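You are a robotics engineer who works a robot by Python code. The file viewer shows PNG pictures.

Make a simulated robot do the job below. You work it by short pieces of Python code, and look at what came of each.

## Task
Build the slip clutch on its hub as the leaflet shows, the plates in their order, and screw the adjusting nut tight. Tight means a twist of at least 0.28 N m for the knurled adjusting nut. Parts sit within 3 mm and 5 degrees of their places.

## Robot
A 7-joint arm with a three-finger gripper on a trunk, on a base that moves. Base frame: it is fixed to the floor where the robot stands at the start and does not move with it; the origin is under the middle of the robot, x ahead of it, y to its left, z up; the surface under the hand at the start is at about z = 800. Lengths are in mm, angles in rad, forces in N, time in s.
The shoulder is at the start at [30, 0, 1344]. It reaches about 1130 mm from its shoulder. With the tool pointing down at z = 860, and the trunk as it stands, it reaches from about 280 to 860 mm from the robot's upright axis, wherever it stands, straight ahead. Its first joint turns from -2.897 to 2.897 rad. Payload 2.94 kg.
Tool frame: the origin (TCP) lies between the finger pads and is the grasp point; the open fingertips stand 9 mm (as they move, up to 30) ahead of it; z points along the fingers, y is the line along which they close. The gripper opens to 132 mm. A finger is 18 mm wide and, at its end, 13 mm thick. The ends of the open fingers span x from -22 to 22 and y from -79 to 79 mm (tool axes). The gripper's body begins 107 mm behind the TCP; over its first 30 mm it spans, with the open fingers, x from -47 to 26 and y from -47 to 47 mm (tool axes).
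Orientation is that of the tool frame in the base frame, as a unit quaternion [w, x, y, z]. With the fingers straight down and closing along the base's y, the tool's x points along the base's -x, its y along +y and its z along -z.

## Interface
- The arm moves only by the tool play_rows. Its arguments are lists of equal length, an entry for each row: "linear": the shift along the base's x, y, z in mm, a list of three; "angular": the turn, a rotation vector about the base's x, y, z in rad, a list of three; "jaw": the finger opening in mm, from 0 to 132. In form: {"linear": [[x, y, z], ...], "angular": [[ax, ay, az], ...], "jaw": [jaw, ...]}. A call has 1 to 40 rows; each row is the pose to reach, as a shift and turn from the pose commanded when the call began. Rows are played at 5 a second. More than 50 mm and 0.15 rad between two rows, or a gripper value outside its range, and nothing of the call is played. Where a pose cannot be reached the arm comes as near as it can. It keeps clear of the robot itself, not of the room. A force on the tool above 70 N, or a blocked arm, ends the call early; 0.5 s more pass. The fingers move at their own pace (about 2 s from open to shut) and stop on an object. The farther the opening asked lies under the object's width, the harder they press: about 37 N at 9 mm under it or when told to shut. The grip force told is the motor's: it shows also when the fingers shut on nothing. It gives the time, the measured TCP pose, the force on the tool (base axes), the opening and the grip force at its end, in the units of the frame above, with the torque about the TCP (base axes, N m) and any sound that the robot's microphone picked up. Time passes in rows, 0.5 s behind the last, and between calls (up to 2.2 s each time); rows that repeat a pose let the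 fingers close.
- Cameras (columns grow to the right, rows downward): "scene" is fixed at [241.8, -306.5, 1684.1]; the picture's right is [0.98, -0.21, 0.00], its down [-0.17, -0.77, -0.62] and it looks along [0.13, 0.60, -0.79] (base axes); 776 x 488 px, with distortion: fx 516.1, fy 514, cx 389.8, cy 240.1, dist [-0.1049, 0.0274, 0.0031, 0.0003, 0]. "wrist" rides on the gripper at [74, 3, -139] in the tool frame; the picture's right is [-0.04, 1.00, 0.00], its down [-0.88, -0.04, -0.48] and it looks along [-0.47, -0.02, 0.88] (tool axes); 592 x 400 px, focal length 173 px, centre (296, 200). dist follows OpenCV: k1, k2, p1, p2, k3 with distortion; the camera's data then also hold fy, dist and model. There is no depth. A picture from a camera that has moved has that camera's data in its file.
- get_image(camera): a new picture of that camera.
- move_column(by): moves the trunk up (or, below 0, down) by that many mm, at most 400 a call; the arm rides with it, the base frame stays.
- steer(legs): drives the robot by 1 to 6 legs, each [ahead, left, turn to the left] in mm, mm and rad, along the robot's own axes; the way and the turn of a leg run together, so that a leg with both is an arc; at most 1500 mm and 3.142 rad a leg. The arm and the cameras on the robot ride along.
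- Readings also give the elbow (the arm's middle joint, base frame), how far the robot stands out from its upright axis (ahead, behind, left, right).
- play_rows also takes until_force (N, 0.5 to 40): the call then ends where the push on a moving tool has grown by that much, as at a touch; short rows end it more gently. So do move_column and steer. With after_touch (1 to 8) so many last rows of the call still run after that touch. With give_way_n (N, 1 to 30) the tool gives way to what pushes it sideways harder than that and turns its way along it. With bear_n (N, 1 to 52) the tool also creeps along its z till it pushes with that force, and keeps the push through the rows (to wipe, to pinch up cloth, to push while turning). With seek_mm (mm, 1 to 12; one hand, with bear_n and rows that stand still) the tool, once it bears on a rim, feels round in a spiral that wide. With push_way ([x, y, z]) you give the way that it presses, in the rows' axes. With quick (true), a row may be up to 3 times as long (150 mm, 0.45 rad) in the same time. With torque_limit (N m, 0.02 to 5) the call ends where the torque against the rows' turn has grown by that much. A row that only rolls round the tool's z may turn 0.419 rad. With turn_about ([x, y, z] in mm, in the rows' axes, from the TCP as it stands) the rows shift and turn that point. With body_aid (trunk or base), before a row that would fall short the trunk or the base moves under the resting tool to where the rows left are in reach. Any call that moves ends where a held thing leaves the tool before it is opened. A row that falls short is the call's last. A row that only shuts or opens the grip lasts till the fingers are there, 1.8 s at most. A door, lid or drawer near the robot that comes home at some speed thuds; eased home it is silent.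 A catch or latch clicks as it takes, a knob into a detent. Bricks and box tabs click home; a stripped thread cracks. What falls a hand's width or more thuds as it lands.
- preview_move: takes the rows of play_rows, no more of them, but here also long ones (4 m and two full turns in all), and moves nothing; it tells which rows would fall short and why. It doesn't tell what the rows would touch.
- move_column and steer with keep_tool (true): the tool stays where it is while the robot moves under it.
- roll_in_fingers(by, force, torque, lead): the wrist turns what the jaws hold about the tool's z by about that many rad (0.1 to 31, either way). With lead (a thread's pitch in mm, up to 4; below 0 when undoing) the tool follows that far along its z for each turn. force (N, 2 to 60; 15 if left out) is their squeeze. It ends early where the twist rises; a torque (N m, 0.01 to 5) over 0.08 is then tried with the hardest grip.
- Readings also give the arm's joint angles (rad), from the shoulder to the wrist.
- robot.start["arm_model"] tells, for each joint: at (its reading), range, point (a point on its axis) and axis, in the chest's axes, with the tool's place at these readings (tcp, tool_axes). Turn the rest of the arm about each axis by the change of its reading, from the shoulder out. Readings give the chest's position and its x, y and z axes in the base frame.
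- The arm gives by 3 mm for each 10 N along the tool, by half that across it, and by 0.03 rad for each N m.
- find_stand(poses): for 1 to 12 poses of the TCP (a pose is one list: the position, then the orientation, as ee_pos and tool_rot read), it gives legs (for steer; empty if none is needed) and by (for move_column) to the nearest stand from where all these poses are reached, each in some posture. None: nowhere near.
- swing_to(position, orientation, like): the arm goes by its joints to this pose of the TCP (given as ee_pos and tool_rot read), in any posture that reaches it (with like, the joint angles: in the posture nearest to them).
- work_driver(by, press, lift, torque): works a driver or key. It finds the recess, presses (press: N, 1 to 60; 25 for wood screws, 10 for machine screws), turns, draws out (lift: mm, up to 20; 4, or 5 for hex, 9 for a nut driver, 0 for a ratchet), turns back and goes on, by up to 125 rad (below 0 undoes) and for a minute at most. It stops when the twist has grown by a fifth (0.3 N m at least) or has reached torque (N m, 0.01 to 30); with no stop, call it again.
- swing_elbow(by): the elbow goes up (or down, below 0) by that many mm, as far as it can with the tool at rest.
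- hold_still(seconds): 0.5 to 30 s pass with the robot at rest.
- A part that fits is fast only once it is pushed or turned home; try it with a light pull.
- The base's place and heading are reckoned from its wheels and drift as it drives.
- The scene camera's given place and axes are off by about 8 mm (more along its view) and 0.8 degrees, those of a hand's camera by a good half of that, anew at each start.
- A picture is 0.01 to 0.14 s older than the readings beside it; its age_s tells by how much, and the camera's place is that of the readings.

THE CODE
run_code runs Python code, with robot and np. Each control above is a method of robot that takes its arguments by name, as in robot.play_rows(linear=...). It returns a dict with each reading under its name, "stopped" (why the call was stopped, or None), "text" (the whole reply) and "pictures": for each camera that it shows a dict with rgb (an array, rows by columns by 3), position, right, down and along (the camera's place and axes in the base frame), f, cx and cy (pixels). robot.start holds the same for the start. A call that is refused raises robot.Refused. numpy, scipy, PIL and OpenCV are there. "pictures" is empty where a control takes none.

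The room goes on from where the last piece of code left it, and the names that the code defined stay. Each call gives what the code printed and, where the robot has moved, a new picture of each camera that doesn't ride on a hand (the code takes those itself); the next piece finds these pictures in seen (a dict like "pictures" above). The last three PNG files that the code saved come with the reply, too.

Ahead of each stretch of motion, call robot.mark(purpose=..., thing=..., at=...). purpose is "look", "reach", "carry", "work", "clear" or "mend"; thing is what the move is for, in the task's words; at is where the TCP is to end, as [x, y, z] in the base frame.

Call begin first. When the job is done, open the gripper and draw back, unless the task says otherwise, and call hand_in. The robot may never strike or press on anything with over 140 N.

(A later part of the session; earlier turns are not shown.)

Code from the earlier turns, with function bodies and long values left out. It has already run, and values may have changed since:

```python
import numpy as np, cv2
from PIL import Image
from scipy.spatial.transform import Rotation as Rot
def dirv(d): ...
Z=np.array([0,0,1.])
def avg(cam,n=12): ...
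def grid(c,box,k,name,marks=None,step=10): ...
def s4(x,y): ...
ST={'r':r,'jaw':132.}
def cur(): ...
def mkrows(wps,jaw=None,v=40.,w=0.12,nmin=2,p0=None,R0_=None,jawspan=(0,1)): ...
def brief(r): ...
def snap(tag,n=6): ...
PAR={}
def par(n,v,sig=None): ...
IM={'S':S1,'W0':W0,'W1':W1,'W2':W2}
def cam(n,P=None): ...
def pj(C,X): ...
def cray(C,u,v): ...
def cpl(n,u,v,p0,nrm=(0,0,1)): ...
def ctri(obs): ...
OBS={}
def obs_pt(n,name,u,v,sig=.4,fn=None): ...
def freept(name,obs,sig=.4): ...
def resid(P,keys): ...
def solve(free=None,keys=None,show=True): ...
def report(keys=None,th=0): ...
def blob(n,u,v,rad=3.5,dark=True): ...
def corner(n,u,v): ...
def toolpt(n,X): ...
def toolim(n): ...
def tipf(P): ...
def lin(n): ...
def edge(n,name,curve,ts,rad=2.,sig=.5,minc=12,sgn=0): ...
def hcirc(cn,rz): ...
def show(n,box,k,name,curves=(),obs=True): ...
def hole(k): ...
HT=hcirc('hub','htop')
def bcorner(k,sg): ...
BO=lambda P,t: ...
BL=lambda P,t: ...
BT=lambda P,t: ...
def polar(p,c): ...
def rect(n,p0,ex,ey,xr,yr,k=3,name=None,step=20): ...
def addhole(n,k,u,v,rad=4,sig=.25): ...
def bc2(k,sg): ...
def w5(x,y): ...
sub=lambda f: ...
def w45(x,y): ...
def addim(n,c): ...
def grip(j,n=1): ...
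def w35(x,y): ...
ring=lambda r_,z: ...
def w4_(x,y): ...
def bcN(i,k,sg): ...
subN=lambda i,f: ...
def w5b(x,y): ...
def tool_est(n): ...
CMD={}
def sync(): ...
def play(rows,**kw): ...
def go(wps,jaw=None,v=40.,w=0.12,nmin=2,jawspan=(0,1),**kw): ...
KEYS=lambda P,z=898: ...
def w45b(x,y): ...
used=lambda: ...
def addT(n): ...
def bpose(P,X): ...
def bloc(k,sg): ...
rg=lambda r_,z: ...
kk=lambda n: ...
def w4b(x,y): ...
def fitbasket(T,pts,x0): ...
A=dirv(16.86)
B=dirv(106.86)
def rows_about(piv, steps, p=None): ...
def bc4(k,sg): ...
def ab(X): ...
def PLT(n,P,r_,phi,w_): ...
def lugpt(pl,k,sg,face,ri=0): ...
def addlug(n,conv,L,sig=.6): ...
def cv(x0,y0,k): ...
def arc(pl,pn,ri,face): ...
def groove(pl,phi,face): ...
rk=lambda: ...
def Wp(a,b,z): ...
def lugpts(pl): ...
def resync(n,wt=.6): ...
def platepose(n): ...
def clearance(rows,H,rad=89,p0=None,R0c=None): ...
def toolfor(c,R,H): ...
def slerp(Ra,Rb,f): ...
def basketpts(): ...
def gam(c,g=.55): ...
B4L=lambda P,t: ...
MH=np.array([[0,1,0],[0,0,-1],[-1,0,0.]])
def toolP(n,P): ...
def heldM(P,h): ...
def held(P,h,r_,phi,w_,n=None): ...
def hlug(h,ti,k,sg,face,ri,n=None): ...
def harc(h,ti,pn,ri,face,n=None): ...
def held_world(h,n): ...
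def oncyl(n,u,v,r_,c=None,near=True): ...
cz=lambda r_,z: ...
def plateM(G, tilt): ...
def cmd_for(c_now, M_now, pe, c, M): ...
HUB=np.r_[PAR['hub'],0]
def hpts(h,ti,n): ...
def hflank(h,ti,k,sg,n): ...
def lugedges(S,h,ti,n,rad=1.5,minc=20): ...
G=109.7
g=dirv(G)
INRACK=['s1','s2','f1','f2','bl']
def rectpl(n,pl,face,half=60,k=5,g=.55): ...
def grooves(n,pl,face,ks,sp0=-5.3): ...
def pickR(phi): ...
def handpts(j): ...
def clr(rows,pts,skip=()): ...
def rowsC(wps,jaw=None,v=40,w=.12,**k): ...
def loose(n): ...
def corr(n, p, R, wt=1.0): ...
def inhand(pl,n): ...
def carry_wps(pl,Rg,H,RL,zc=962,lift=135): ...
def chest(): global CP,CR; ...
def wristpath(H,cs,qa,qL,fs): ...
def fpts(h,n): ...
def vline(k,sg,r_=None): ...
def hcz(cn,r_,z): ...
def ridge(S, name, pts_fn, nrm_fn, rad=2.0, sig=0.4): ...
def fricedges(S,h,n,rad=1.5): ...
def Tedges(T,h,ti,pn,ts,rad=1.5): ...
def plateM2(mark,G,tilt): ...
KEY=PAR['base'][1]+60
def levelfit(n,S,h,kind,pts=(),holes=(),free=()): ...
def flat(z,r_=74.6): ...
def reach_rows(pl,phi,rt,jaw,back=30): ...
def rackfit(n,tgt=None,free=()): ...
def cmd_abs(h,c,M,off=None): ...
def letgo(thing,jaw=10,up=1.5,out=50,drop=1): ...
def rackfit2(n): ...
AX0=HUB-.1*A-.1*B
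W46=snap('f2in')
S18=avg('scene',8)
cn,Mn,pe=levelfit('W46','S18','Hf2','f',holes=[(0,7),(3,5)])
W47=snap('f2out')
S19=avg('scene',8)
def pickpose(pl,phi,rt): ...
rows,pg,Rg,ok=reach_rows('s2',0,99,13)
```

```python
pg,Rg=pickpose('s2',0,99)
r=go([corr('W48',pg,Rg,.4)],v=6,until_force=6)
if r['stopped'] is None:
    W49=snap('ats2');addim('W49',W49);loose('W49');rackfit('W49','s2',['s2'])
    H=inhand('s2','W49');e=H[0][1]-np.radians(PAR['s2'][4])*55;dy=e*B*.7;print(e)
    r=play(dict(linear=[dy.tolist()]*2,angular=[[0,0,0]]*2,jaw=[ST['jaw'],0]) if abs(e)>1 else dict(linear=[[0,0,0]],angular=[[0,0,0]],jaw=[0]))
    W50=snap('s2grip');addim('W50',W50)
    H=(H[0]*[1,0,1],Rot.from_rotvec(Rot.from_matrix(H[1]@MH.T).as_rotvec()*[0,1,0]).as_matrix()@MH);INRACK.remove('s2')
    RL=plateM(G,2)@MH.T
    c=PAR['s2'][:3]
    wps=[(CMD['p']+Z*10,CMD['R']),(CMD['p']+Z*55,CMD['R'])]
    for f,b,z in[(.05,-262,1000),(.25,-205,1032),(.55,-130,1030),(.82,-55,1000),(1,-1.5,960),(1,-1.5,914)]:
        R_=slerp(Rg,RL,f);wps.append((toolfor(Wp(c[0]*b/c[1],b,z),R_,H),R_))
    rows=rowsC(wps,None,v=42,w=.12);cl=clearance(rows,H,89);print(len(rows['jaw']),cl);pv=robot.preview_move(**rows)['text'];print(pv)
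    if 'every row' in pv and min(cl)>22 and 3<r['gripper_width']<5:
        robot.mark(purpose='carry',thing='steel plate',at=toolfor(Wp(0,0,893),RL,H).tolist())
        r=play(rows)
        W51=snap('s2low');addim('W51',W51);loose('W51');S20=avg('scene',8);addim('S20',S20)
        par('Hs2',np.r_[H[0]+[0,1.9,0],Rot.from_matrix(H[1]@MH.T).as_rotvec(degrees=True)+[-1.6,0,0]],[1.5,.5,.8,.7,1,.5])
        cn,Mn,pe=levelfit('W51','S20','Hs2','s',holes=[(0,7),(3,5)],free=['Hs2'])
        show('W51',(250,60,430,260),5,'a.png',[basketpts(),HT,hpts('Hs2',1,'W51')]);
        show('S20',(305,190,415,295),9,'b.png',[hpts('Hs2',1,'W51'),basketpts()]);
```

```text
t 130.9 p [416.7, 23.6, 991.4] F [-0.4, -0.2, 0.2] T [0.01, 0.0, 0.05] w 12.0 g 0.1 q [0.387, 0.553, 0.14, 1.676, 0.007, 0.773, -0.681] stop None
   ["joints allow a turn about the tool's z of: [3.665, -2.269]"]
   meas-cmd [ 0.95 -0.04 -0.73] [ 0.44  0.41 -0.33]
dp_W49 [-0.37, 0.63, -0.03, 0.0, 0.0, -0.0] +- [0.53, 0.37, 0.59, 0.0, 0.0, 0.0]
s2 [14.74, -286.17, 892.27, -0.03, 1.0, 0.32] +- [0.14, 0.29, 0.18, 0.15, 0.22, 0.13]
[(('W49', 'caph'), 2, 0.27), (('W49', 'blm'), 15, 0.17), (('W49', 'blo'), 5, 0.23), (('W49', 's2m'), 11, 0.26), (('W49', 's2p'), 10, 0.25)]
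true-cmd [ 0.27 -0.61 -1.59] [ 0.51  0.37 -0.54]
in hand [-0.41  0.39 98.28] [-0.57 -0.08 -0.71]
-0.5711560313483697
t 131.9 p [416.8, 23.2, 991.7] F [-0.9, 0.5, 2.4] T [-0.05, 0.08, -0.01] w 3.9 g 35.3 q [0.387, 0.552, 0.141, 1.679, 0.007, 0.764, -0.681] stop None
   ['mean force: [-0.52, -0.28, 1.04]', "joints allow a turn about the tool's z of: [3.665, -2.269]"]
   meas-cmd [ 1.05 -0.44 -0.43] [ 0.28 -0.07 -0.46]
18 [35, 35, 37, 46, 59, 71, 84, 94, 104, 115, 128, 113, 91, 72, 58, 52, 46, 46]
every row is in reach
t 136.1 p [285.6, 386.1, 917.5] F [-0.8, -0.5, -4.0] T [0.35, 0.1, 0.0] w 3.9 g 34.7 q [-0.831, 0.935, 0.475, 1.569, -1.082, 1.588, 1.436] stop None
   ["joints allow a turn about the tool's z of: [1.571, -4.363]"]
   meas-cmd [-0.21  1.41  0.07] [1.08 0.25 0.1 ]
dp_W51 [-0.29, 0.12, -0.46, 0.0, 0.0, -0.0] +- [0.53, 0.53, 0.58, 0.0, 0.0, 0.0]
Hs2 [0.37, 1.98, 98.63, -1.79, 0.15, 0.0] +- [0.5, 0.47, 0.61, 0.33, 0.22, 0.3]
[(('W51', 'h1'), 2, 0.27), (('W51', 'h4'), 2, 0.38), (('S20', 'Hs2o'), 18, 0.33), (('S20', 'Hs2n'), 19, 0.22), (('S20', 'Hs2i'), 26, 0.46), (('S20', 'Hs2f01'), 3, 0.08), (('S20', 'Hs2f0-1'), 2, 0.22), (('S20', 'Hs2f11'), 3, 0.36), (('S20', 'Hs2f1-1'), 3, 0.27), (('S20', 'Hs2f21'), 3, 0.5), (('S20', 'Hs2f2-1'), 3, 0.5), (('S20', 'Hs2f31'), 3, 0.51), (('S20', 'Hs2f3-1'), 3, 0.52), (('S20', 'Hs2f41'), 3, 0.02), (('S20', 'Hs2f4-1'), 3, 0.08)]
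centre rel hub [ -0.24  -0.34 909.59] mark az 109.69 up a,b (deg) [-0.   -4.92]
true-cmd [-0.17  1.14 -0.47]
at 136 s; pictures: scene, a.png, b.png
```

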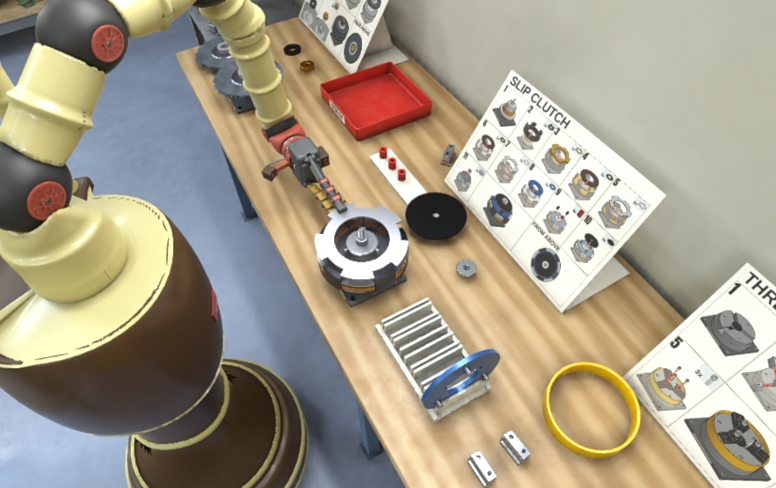

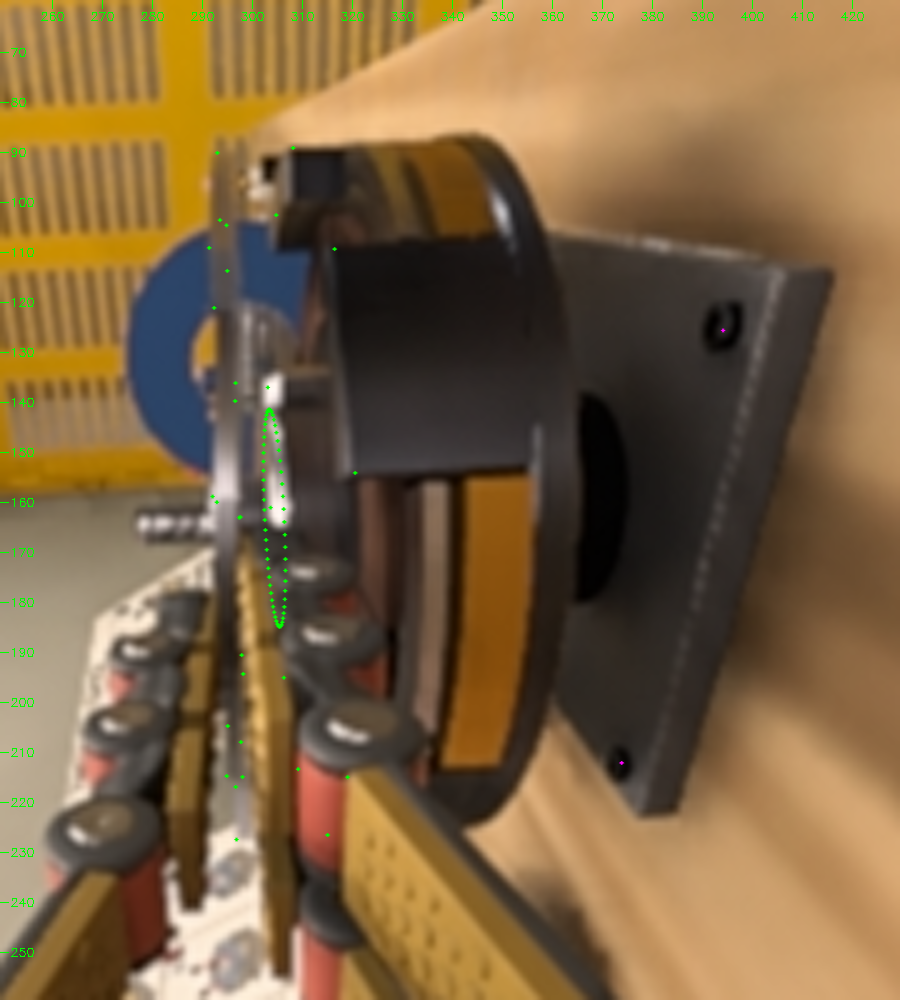

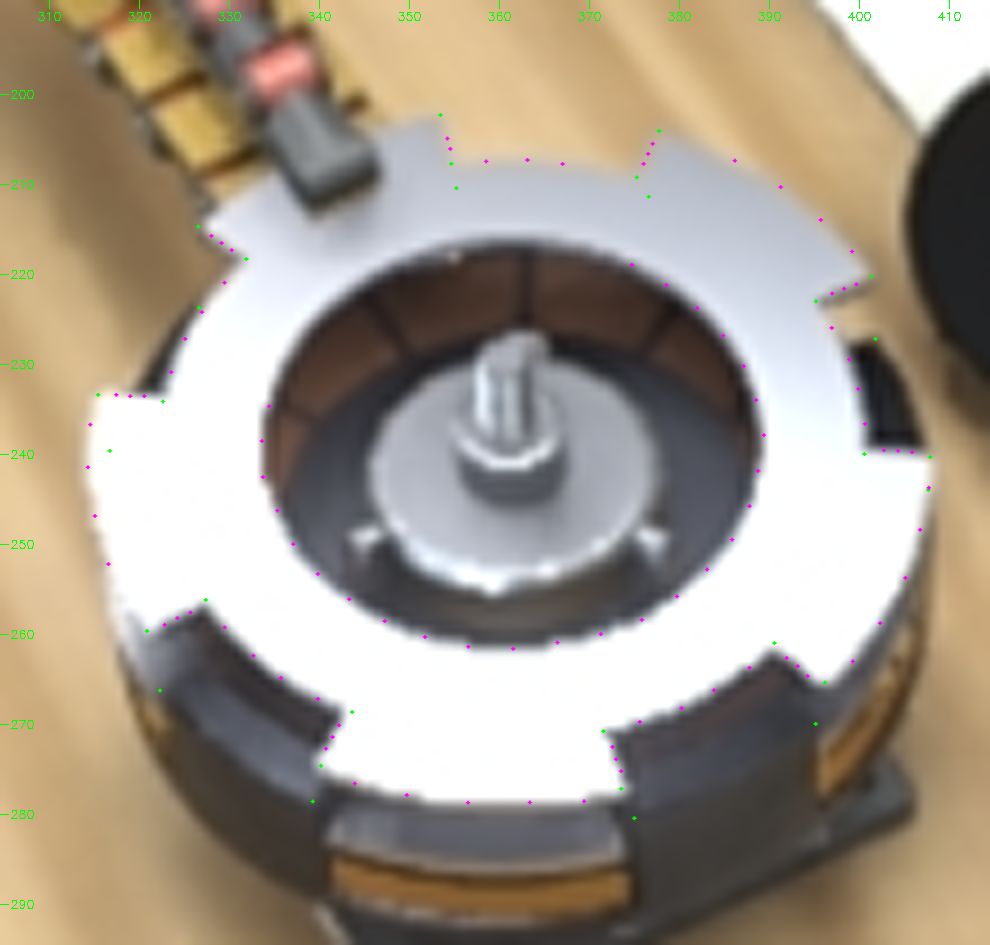

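```python
AX0=HUB-.2*A+.3*B
r=go([cmd_for(cn,Mn,pe,AX0+Z*904,plateM(G,5.2)),cmd_for(cn,Mn,pe,AX0+Z*894.2,plateM(G,5.8))],v=2.4,w=.02,until_force=6)
W52=snap('s2in');addim('W52',W52);loose('W52');S21=avg('scene',8);addim('S21',S21)
cn,Mn,pe=levelfit('W52','S21','Hs2','s',holes=[(0,7),(3,5)])
grid(gam(W52),(250,60,430,260),5,'a.png');
show('S21',(305,195,415,300),9,'b.png',[hpts('Hs2',1,'W52'),basketpts()],obs=False);
```

```text
t 138.6 p [285.7, 386.3, 904.3] F [-0.2, -0.7, -3.9] T [0.36, 0.11, 0.0] w 3.9 g 34.8 q [-0.831, 0.965, 0.48, 1.546, -1.082, 1.587, 1.445] stop None
   ["joints allow a turn about the tool's z of: [1.571, -4.363]"]
   meas-cmd [0.02 1.12 0.75] [ 0.26 -0.29  0.05]
dp_W52 [0.29, 0.69, 0.36, 0.0, -0.0, -0.0] +- [0.35, 0.32, 0.53, 0.0, 0.0, 0.0]
[(('W52', 'h1'), 2, 0.21), (('W52', 'h4'), 2, 0.16), (('S21', 'Hs2o'), 19, 0.42), (('S21', 'Hs2n'), 20, 0.15), (('S21', 'Hs2i'), 26, 0.42), (('S21', 'Hs2f01'), 3, 0.06), (('S21', 'Hs2f0-1'), 2, 0.22), (('S21', 'Hs2f11'), 3, 0.44), (('S21', 'Hs2f1-1'), 3, 0.41), (('S21', 'Hs2f21'), 3, 0.44), (('S21', 'Hs2f2-1'), 3, 0.54), (('S21', 'Hs2f31'), 3, 0.15), (('S21', 'Hs2f3-1'), 3, 0.57), (('S21', 'Hs2f41'), 2, 0.19), (('S21', 'Hs2f4-1'), 3, 0.11)]
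centre rel hub [ -0.75  -0.34 896.98] mark az 109.66 up a,b (deg) [ 0.1  -4.65]
true-cmd [-0.49  0.54  0.33]
at 139 s; pictures: scene, a.png, b.png
```

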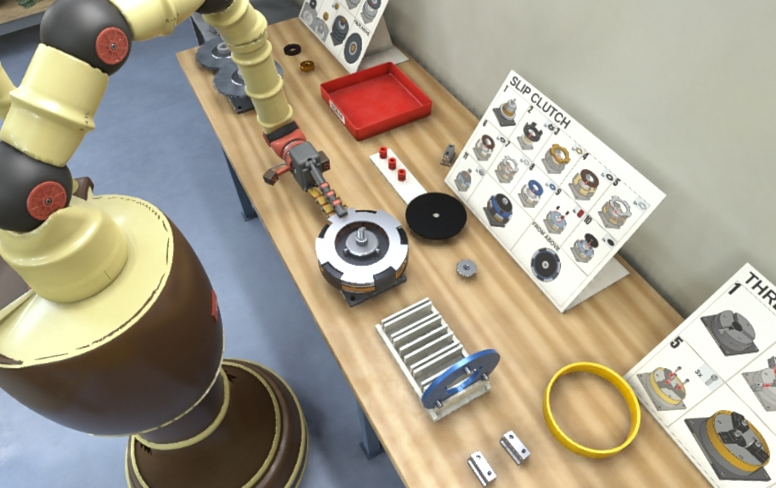

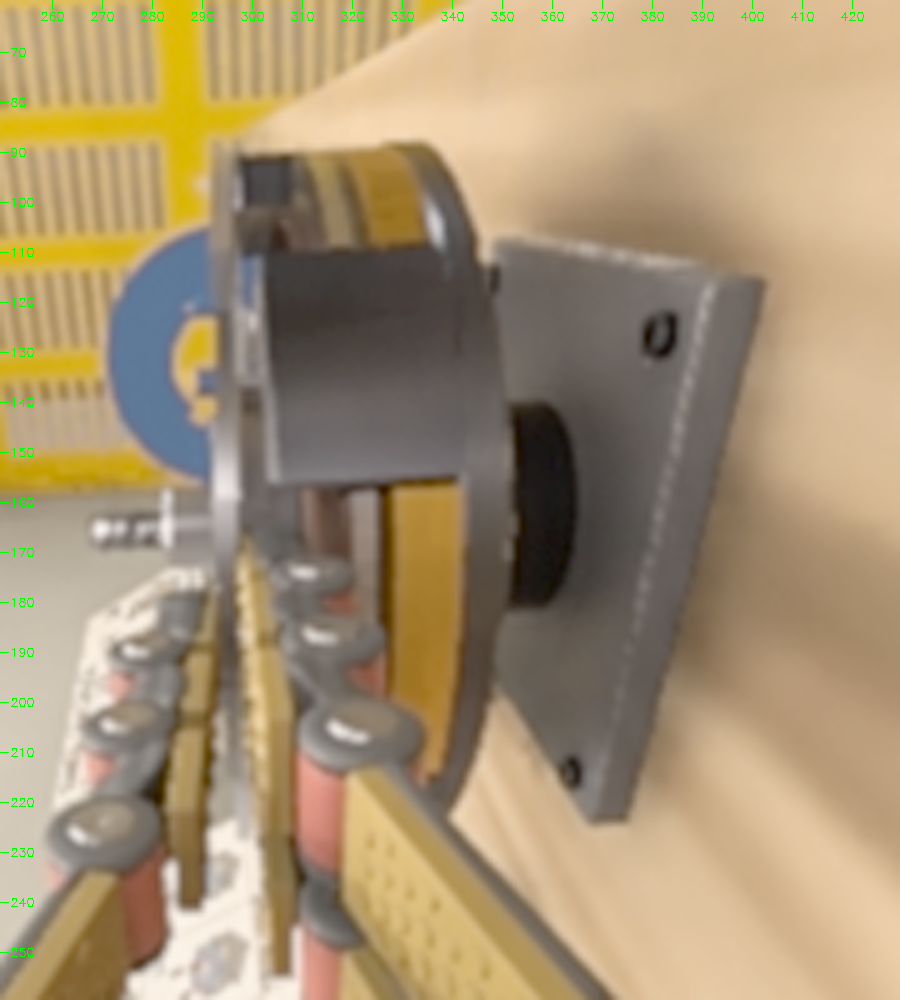

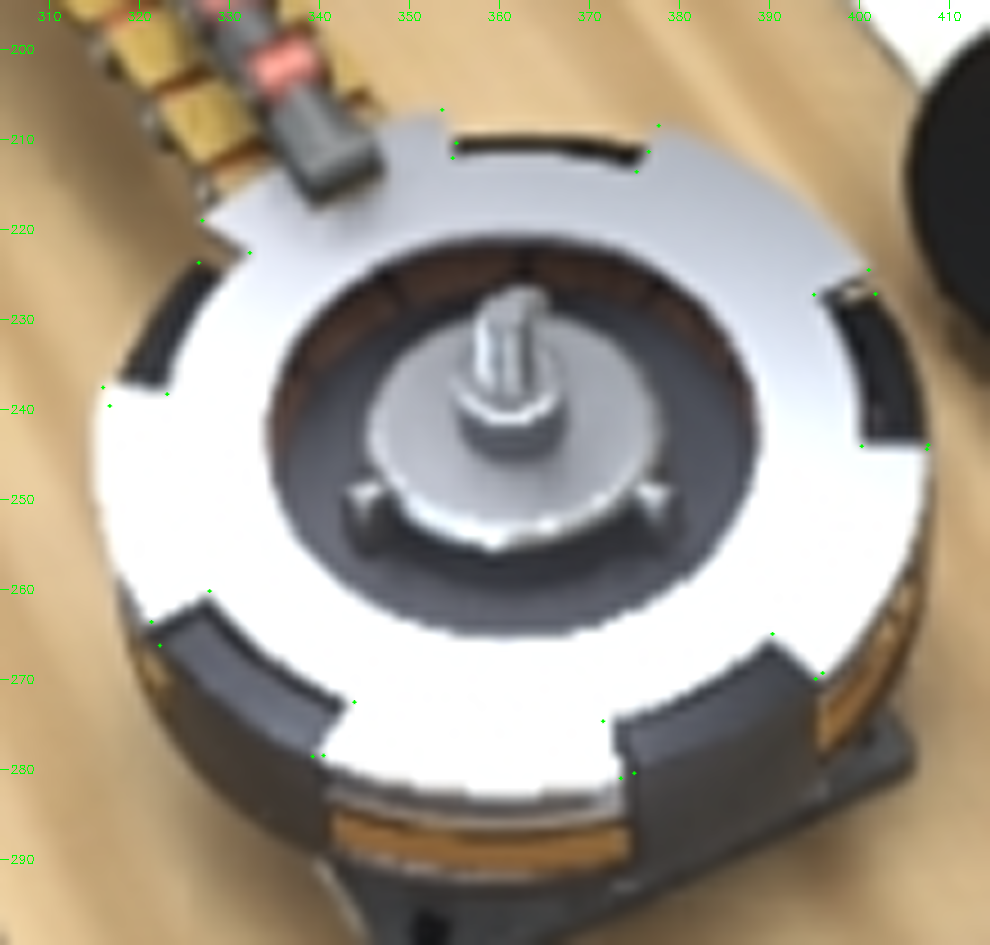

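```python
import inspect
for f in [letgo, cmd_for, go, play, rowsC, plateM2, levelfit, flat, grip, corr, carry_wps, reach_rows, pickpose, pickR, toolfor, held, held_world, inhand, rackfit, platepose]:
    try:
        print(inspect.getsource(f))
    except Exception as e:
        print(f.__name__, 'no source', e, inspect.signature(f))
print(CMD); print(ST.keys() if isinstance(ST,dict) else ST)
print(cn,Mn,pe)
```

```text
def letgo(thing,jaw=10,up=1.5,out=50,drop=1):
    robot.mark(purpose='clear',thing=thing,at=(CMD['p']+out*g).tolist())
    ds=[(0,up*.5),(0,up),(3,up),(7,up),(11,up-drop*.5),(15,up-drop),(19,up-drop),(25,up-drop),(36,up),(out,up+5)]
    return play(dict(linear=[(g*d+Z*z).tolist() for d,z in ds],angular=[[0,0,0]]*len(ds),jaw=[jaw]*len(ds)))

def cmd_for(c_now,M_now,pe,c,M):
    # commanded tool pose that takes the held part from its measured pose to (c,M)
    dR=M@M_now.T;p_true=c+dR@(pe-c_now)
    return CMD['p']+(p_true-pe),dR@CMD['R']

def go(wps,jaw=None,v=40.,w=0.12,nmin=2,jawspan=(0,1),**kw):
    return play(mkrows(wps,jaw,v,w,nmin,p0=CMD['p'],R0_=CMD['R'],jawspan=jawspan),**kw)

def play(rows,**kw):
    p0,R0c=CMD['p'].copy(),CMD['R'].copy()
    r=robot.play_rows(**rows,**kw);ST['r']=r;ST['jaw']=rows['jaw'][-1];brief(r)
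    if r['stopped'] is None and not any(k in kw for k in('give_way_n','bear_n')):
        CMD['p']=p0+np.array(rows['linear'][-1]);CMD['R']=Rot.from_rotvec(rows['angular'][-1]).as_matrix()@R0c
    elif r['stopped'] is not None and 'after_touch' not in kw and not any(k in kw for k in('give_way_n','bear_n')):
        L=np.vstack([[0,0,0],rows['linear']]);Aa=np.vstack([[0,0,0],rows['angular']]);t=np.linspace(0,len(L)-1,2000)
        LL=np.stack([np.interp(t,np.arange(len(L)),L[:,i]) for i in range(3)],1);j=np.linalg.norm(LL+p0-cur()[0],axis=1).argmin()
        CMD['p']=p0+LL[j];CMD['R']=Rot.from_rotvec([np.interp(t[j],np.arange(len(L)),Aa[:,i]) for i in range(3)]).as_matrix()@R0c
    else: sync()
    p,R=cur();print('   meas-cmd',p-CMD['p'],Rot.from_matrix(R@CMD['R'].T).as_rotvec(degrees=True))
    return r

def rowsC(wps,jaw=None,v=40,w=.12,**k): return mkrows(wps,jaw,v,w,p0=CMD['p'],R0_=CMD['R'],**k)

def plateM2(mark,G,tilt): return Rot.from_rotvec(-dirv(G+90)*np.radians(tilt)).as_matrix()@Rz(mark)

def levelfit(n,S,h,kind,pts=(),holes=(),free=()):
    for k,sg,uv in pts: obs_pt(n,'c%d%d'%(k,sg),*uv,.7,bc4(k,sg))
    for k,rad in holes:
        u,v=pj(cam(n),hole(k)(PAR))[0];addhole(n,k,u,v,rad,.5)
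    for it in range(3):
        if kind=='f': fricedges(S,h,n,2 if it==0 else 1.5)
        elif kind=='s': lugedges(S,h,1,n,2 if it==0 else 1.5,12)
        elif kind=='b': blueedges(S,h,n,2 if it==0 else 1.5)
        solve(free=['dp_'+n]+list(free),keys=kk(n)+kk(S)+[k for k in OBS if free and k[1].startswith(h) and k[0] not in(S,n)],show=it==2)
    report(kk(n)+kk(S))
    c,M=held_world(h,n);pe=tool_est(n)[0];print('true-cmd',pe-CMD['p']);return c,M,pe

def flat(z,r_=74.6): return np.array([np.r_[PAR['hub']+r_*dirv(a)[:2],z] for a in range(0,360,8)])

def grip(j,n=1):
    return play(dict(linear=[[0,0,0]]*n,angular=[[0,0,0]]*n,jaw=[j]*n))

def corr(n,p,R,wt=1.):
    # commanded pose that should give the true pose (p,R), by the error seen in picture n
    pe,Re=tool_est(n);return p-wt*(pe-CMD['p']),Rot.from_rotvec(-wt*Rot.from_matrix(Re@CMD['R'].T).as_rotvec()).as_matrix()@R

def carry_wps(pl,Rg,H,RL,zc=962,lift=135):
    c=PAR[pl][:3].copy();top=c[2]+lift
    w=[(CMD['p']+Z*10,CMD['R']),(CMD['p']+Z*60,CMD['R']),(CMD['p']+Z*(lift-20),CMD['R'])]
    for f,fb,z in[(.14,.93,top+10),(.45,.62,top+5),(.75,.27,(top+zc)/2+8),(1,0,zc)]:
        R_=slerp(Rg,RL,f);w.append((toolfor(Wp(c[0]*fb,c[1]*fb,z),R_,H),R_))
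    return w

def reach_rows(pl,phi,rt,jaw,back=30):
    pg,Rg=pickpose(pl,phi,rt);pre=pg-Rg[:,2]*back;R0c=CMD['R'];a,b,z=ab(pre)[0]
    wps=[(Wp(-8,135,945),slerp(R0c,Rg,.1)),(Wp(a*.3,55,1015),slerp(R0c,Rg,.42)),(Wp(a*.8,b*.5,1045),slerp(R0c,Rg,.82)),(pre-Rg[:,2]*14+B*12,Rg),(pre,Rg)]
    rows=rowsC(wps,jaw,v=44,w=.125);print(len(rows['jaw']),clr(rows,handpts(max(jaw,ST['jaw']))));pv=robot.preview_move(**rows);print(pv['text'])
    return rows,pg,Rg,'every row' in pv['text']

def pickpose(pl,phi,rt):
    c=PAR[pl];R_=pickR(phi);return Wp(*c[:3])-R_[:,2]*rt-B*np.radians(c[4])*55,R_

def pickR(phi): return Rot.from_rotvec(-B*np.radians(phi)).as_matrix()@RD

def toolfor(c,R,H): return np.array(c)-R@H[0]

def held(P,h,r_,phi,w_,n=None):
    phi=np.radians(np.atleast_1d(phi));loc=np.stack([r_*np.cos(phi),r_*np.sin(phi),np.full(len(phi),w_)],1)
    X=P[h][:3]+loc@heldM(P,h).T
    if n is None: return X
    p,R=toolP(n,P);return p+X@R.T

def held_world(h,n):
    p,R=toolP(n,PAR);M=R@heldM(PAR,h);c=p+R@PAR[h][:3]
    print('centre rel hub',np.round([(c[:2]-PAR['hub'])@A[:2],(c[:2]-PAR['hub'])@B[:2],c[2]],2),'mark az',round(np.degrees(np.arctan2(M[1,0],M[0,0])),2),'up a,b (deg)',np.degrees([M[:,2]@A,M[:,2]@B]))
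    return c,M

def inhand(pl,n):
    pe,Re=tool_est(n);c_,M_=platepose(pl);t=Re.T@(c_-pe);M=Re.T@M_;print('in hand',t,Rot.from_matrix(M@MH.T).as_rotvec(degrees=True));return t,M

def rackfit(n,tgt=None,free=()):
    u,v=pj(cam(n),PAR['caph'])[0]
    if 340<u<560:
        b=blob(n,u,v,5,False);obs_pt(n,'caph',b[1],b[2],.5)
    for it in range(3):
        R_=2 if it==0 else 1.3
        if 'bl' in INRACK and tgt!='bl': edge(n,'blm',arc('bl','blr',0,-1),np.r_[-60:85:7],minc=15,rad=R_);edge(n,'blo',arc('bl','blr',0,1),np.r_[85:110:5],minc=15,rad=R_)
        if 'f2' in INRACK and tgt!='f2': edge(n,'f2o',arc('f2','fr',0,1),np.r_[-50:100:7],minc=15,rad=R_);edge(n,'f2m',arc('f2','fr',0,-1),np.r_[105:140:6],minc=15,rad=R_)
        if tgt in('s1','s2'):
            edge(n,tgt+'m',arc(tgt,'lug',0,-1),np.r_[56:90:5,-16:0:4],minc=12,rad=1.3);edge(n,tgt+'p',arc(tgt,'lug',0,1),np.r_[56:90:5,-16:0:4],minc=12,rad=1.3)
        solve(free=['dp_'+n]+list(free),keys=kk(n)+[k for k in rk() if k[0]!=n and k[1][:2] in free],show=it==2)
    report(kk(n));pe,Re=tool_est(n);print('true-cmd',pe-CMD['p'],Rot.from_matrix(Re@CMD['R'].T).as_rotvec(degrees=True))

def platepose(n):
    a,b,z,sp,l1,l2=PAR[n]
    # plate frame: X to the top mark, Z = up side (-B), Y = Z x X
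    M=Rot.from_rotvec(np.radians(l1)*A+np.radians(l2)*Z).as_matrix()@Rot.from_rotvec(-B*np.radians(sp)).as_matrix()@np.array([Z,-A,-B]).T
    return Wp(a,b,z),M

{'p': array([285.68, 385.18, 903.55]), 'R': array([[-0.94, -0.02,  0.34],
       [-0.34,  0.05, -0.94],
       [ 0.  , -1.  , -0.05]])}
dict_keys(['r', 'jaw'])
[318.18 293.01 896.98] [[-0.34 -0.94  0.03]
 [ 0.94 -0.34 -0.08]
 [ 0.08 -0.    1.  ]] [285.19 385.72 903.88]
at 139 s; pictures: none, as the robot has not moved
```

```python
robot.mark(purpose='carry',thing='second steel plate',at=(CMD['p']-Z*3).tolist())
r=play(dict(linear=[[0,0,-1.5],[0,0,-3]],angular=[[0,0,0]]*2,jaw=[0,0]))
robot.mark(purpose='clear',thing='second steel plate',at=(CMD['p']+g*55).tolist())
ds=[(0,.7),(0,1.5),(3,1.5),(7,1.5),(12,1.5),(12,1.3),(10.5,1),(8.7,0.5),(8.7,-1),(8.7,-2.5)]
r=play(dict(linear=[(g*d+Z*z).tolist() for d,z in ds],angular=[[0,0,0]]*len(ds),jaw=[9.5]*len(ds)))
snap('W53');print(IM['W53'].keys() if isinstance(IM['W53'],dict) else type(IM['W53']))
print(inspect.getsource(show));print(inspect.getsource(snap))
```

```text
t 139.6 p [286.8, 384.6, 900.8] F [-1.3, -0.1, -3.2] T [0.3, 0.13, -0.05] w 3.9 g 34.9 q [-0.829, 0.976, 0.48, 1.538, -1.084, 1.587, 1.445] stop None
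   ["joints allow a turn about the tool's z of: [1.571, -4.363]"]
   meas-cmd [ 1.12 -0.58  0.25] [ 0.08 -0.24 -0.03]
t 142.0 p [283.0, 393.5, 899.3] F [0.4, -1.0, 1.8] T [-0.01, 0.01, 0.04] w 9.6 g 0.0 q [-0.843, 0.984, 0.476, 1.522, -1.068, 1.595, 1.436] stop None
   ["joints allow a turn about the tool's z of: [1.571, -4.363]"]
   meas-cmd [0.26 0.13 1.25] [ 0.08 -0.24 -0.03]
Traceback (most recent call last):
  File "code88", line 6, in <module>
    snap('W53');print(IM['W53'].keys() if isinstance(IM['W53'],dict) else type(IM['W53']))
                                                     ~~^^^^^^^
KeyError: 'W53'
at 142 s; pictures: scene
```

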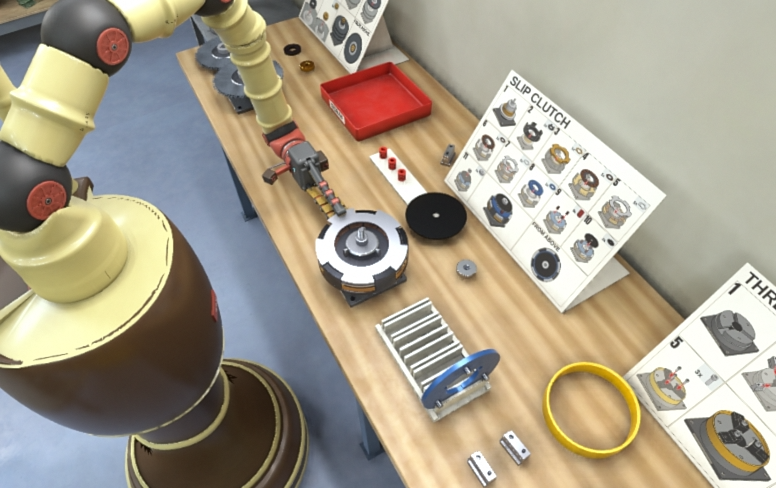

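```python
addim('W53',snap('W53'));loose('W53');addim('S22',avg('scene',8))
a=show('S22',(305,195,420,310),8,None,[flat(887,74.6)],False);b=show('S21',(305,195,420,310),8,None,[flat(887,74.6)],False)
Image.fromarray(np.hstack([b,a])).save('a.png')
Image.fromarray(np.vstack([show('W52',(230,130,480,330),4,None,[basketpts()],False),show('W53',(230,130,480,330),4,None,[basketpts()],False)])).save('b.png')
```

```text
at 142 s; pictures: a.png, b.png
```

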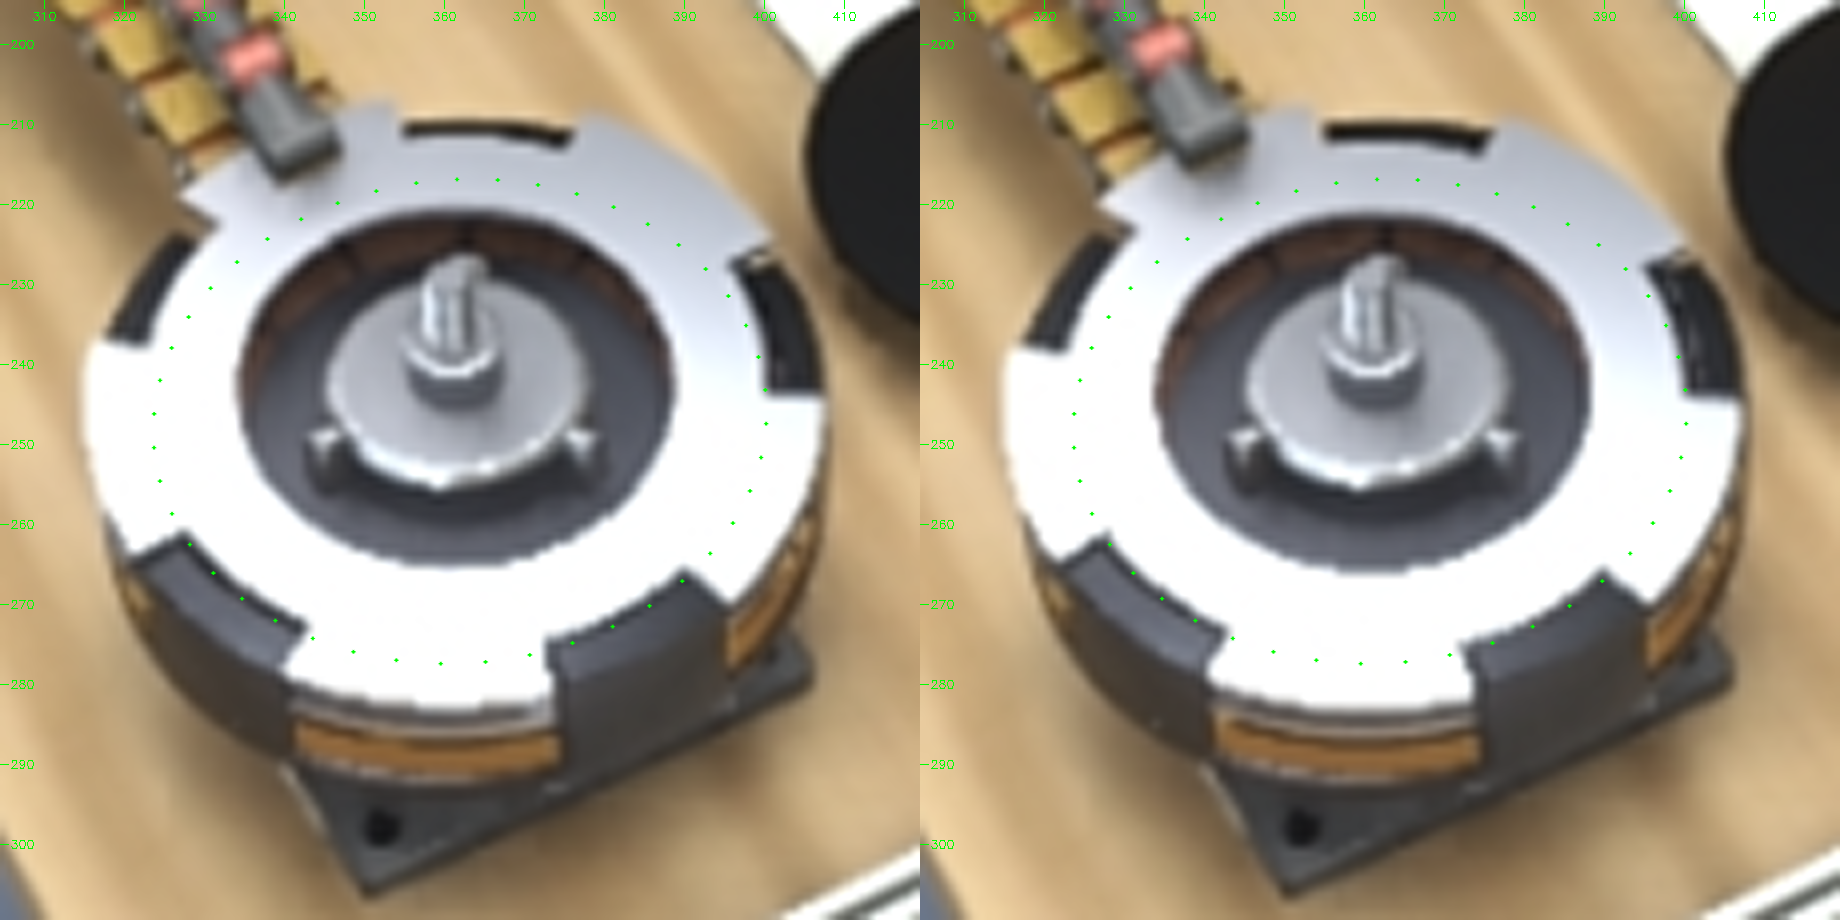

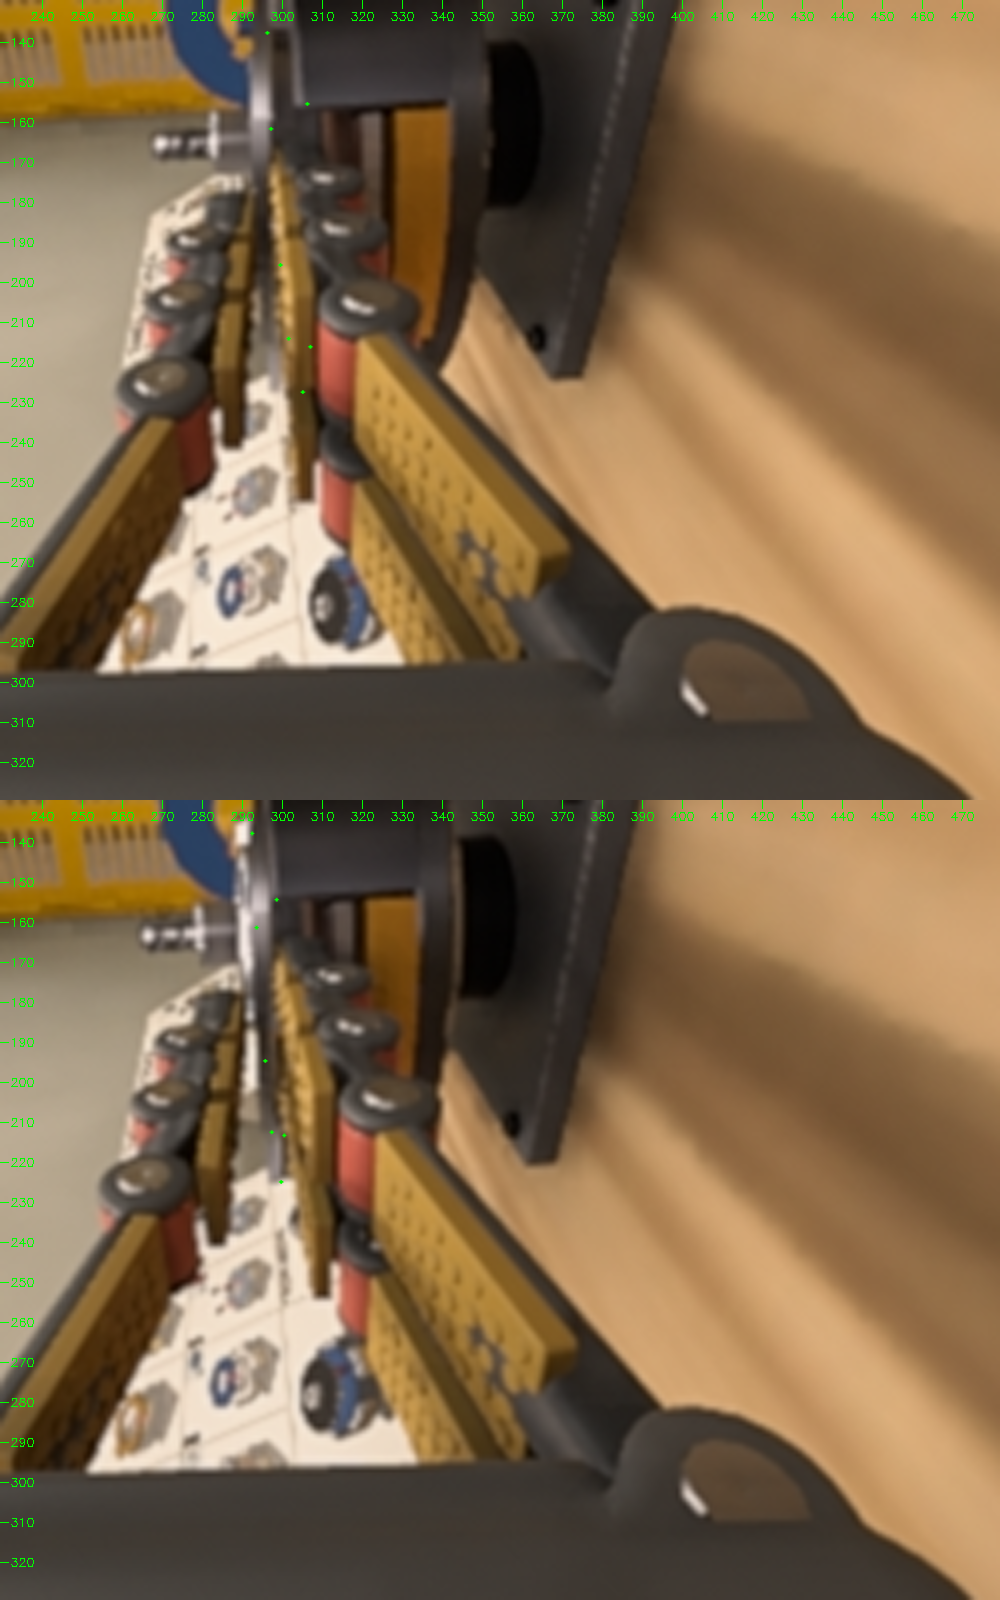

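```python
print([ (k,np.round(OBS[k][2][0],1)) for k in kk('W52')]); print(PAR['lug'],PAR['bkf'],PAR['th'],PAR['Hs2'])
Image.fromarray(np.hstack([show('W52',(260,90,400,240),7,None,[],True),show('W53',(260,90,400,240),7,None,[basketpts()],False)])).save('b.png')
```

```text
[(('W52', 'h1'), array([381.6, 126.9])), (('W52', 'h4'), array([364.1, 213.5]))]
[88.88 74.9  53.6  20.05] [ 89.18 843.22  86.    14.24] [11.7   4.    4.    7.99] [ 0.37  1.98 98.63 -1.79  0.15  0.  ]
at 142 s; pictures: b.png
```

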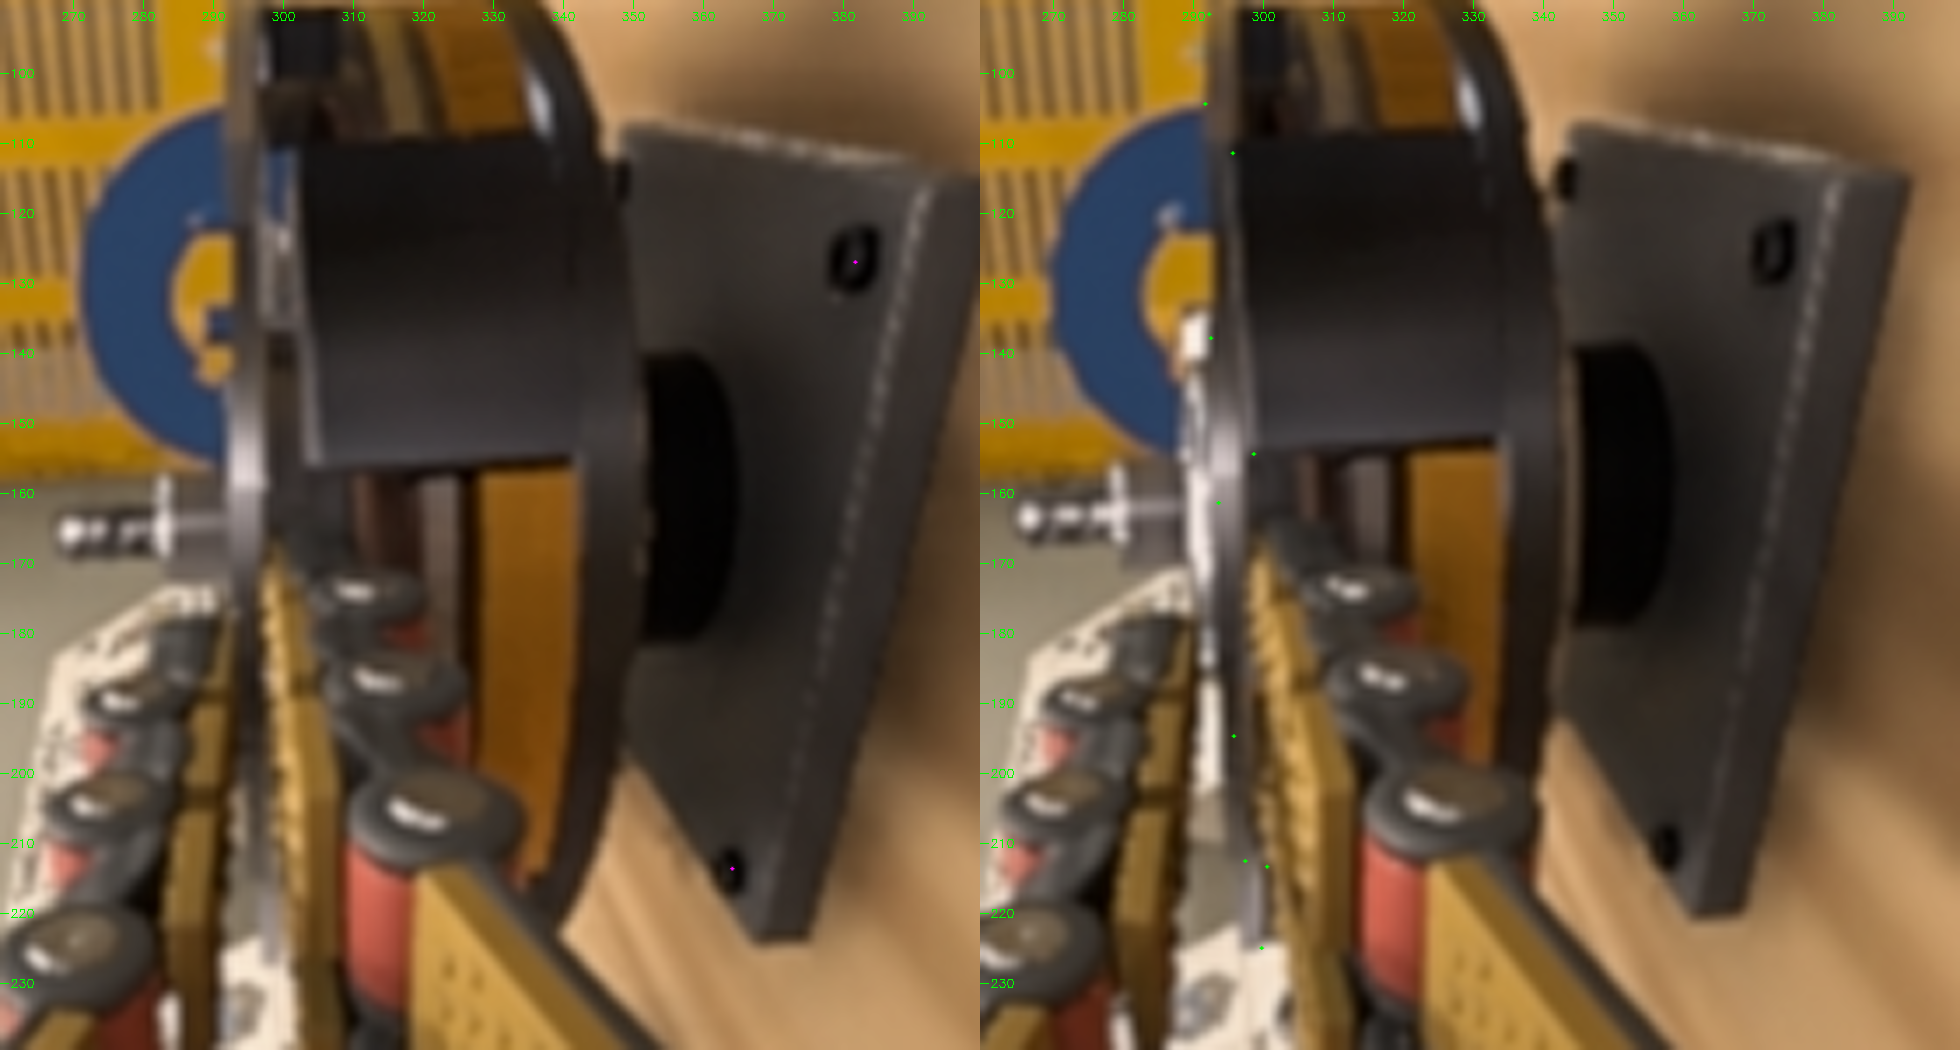

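```python
for k,rad in[(0,7),(3,5)]:
    u,v=pj(cam('W53'),hole(k)(PAR))[0];addhole('W53',k,u,v,rad,.5)
solve(free=['dp_W53'],keys=kk('W53'))
p_,R_=toolP('W53',PAR);print(p_,p_-CMD['p'])
M0=plateM2(109.7,109.7,4.2);c0=Wp(0,0,890.4)
par('Hs2b',np.r_[R_.T@(c0-p_),Rot.from_matrix(R_.T@M0@MH.T).as_rotvec(degrees=True)],[3,.5,3,.7,1,.5])
for it in range(3):
    lugedges('S22','Hs2b',1,'W53',2 if it==0 else 1.5,12)
    solve(free=['Hs2b'],keys=kk('S22'),show=it==2)
report(kk('S22'));c,M=held_world('Hs2b','W53');print('toward hand',(c[:2]-PAR['hub'])@g[:2],'sideways',(c[:2]-PAR['hub'])@dirv(G+90)[:2])
show('S22',(305,195,420,310),9,'a.png',[basketpts()],True);
```

```text
dp_W53 [0.55, 0.38, 0.56, -0.0, -0.0, 0.0] +- [0.6, 0.68, 0.59, 0.0, 0.0, 0.0]
[283.13 393.09 898.23] [ 0.39 -0.28  0.18]
Hs2b [-0.27, 2.37, 103.01, -1.97, -0.03, 0.19] +- [0.23, 0.48, 0.35, 0.31, 0.19, 0.29]
[(('S22', 'Hs2bo'), 20, 0.41), (('S22', 'Hs2bn'), 20, 0.2), (('S22', 'Hs2bi'), 26, 0.42), (('S22', 'Hs2bf01'), 3, 0.26), (('S22', 'Hs2bf0-1'), 2, 0.69), (('S22', 'Hs2bf11'), 3, 0.44), (('S22', 'Hs2bf1-1'), 3, 0.33), (('S22', 'Hs2bf21'), 3, 0.68), (('S22', 'Hs2bf2-1'), 3, 0.33), (('S22', 'Hs2bf31'), 3, 0.33), (('S22', 'Hs2bf3-1'), 3, 0.31), (('S22', 'Hs2bf41'), 3, 0.17), (('S22', 'Hs2bf4-1'), 3, 0.19)]
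centre rel hub [  0.18   2.98 890.76] mark az 109.78 up a,b (deg) [-0.07 -4.81]
toward hand 2.9693412504261425 sideways -0.32341676213007137
at 142 s; pictures: a.png
```

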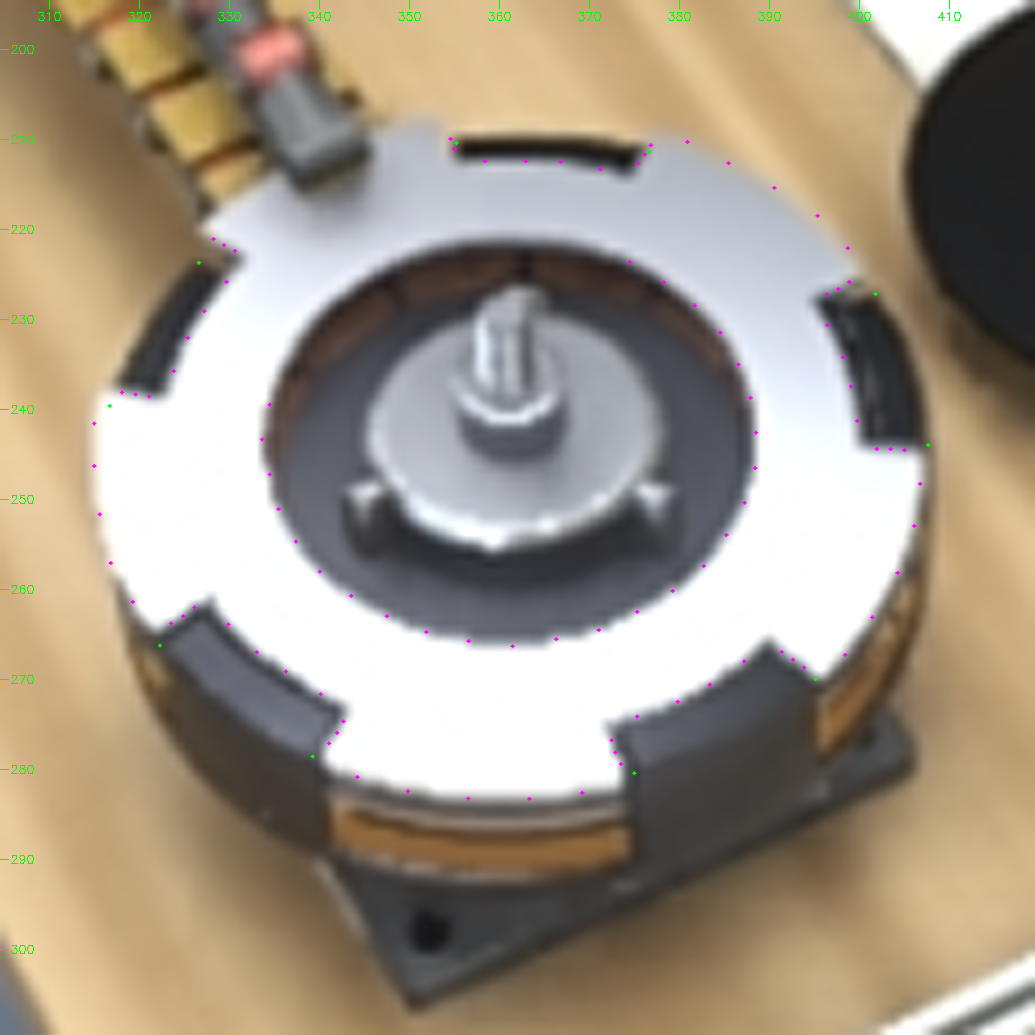

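```python
robot.mark(purpose='clear',thing='second steel plate',at=(CMD['p']+g*19).tolist())
ds=[(4,0),(9,0),(14,0),(19,0)]
r=play(dict(linear=[(g*d+Z*z).tolist() for d,z in ds],angular=[[0,0,0]]*len(ds),jaw=[9.5]*len(ds)))
addim('W54',snap('W54'));loose('W54');addim('S23',avg('scene',8))
for k,rad in[(0,7),(3,5)]:
    u,v=pj(cam('W54'),hole(k)(PAR))[0];addhole('W54',k,u,v,rad,.5)
solve(free=['dp_W54'],keys=kk('W54'))
print(tool_est('W54')[0]-CMD['p'],r.get('sound'),r['text'][-200:])
Image.fromarray(np.hstack([show('W54',(260,90,400,240),6,None,[basketpts()],False),show('S23',(305,195,420,295),9,None,[flat(887,88.8)],False)])).save('b.png')
```

```text
t 143.2 p [275.7, 411.2, 897.3] F [0.3, 0.0, -0.2] T [0.02, 0.02, 0.0] w 10.2 g 0.0 q [-0.876, 0.995, 0.468, 1.503, -1.037, 1.607, 1.422] stop None
   ["joints allow a turn about the tool's z of: [1.571, -4.363]"]
   meas-cmd [-0.64 -0.06 -0.75] [ 0.08 -0.24 -0.03]
dp_W54 [-0.69, 0.27, -0.42, 0.0, 0.0, -0.0] +- [0.64, 0.7, 0.61, 0.0, 0.0, 0.0]
[ 0.61 -1.   -0.82] None  y, heading: [-187.9, 254.0, -0.002]
stands out: [492.0, 270.0, 466.0, 270.0]
chest position: [-180.9, 259.1, 1209.0]
chest axes: [[1.0, 0.0015, -0.004], [-0.0015, 1.0, -0.0046], [0.004, 0.0046, 1.0]]
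at 143 s; pictures: scene, b.png
```

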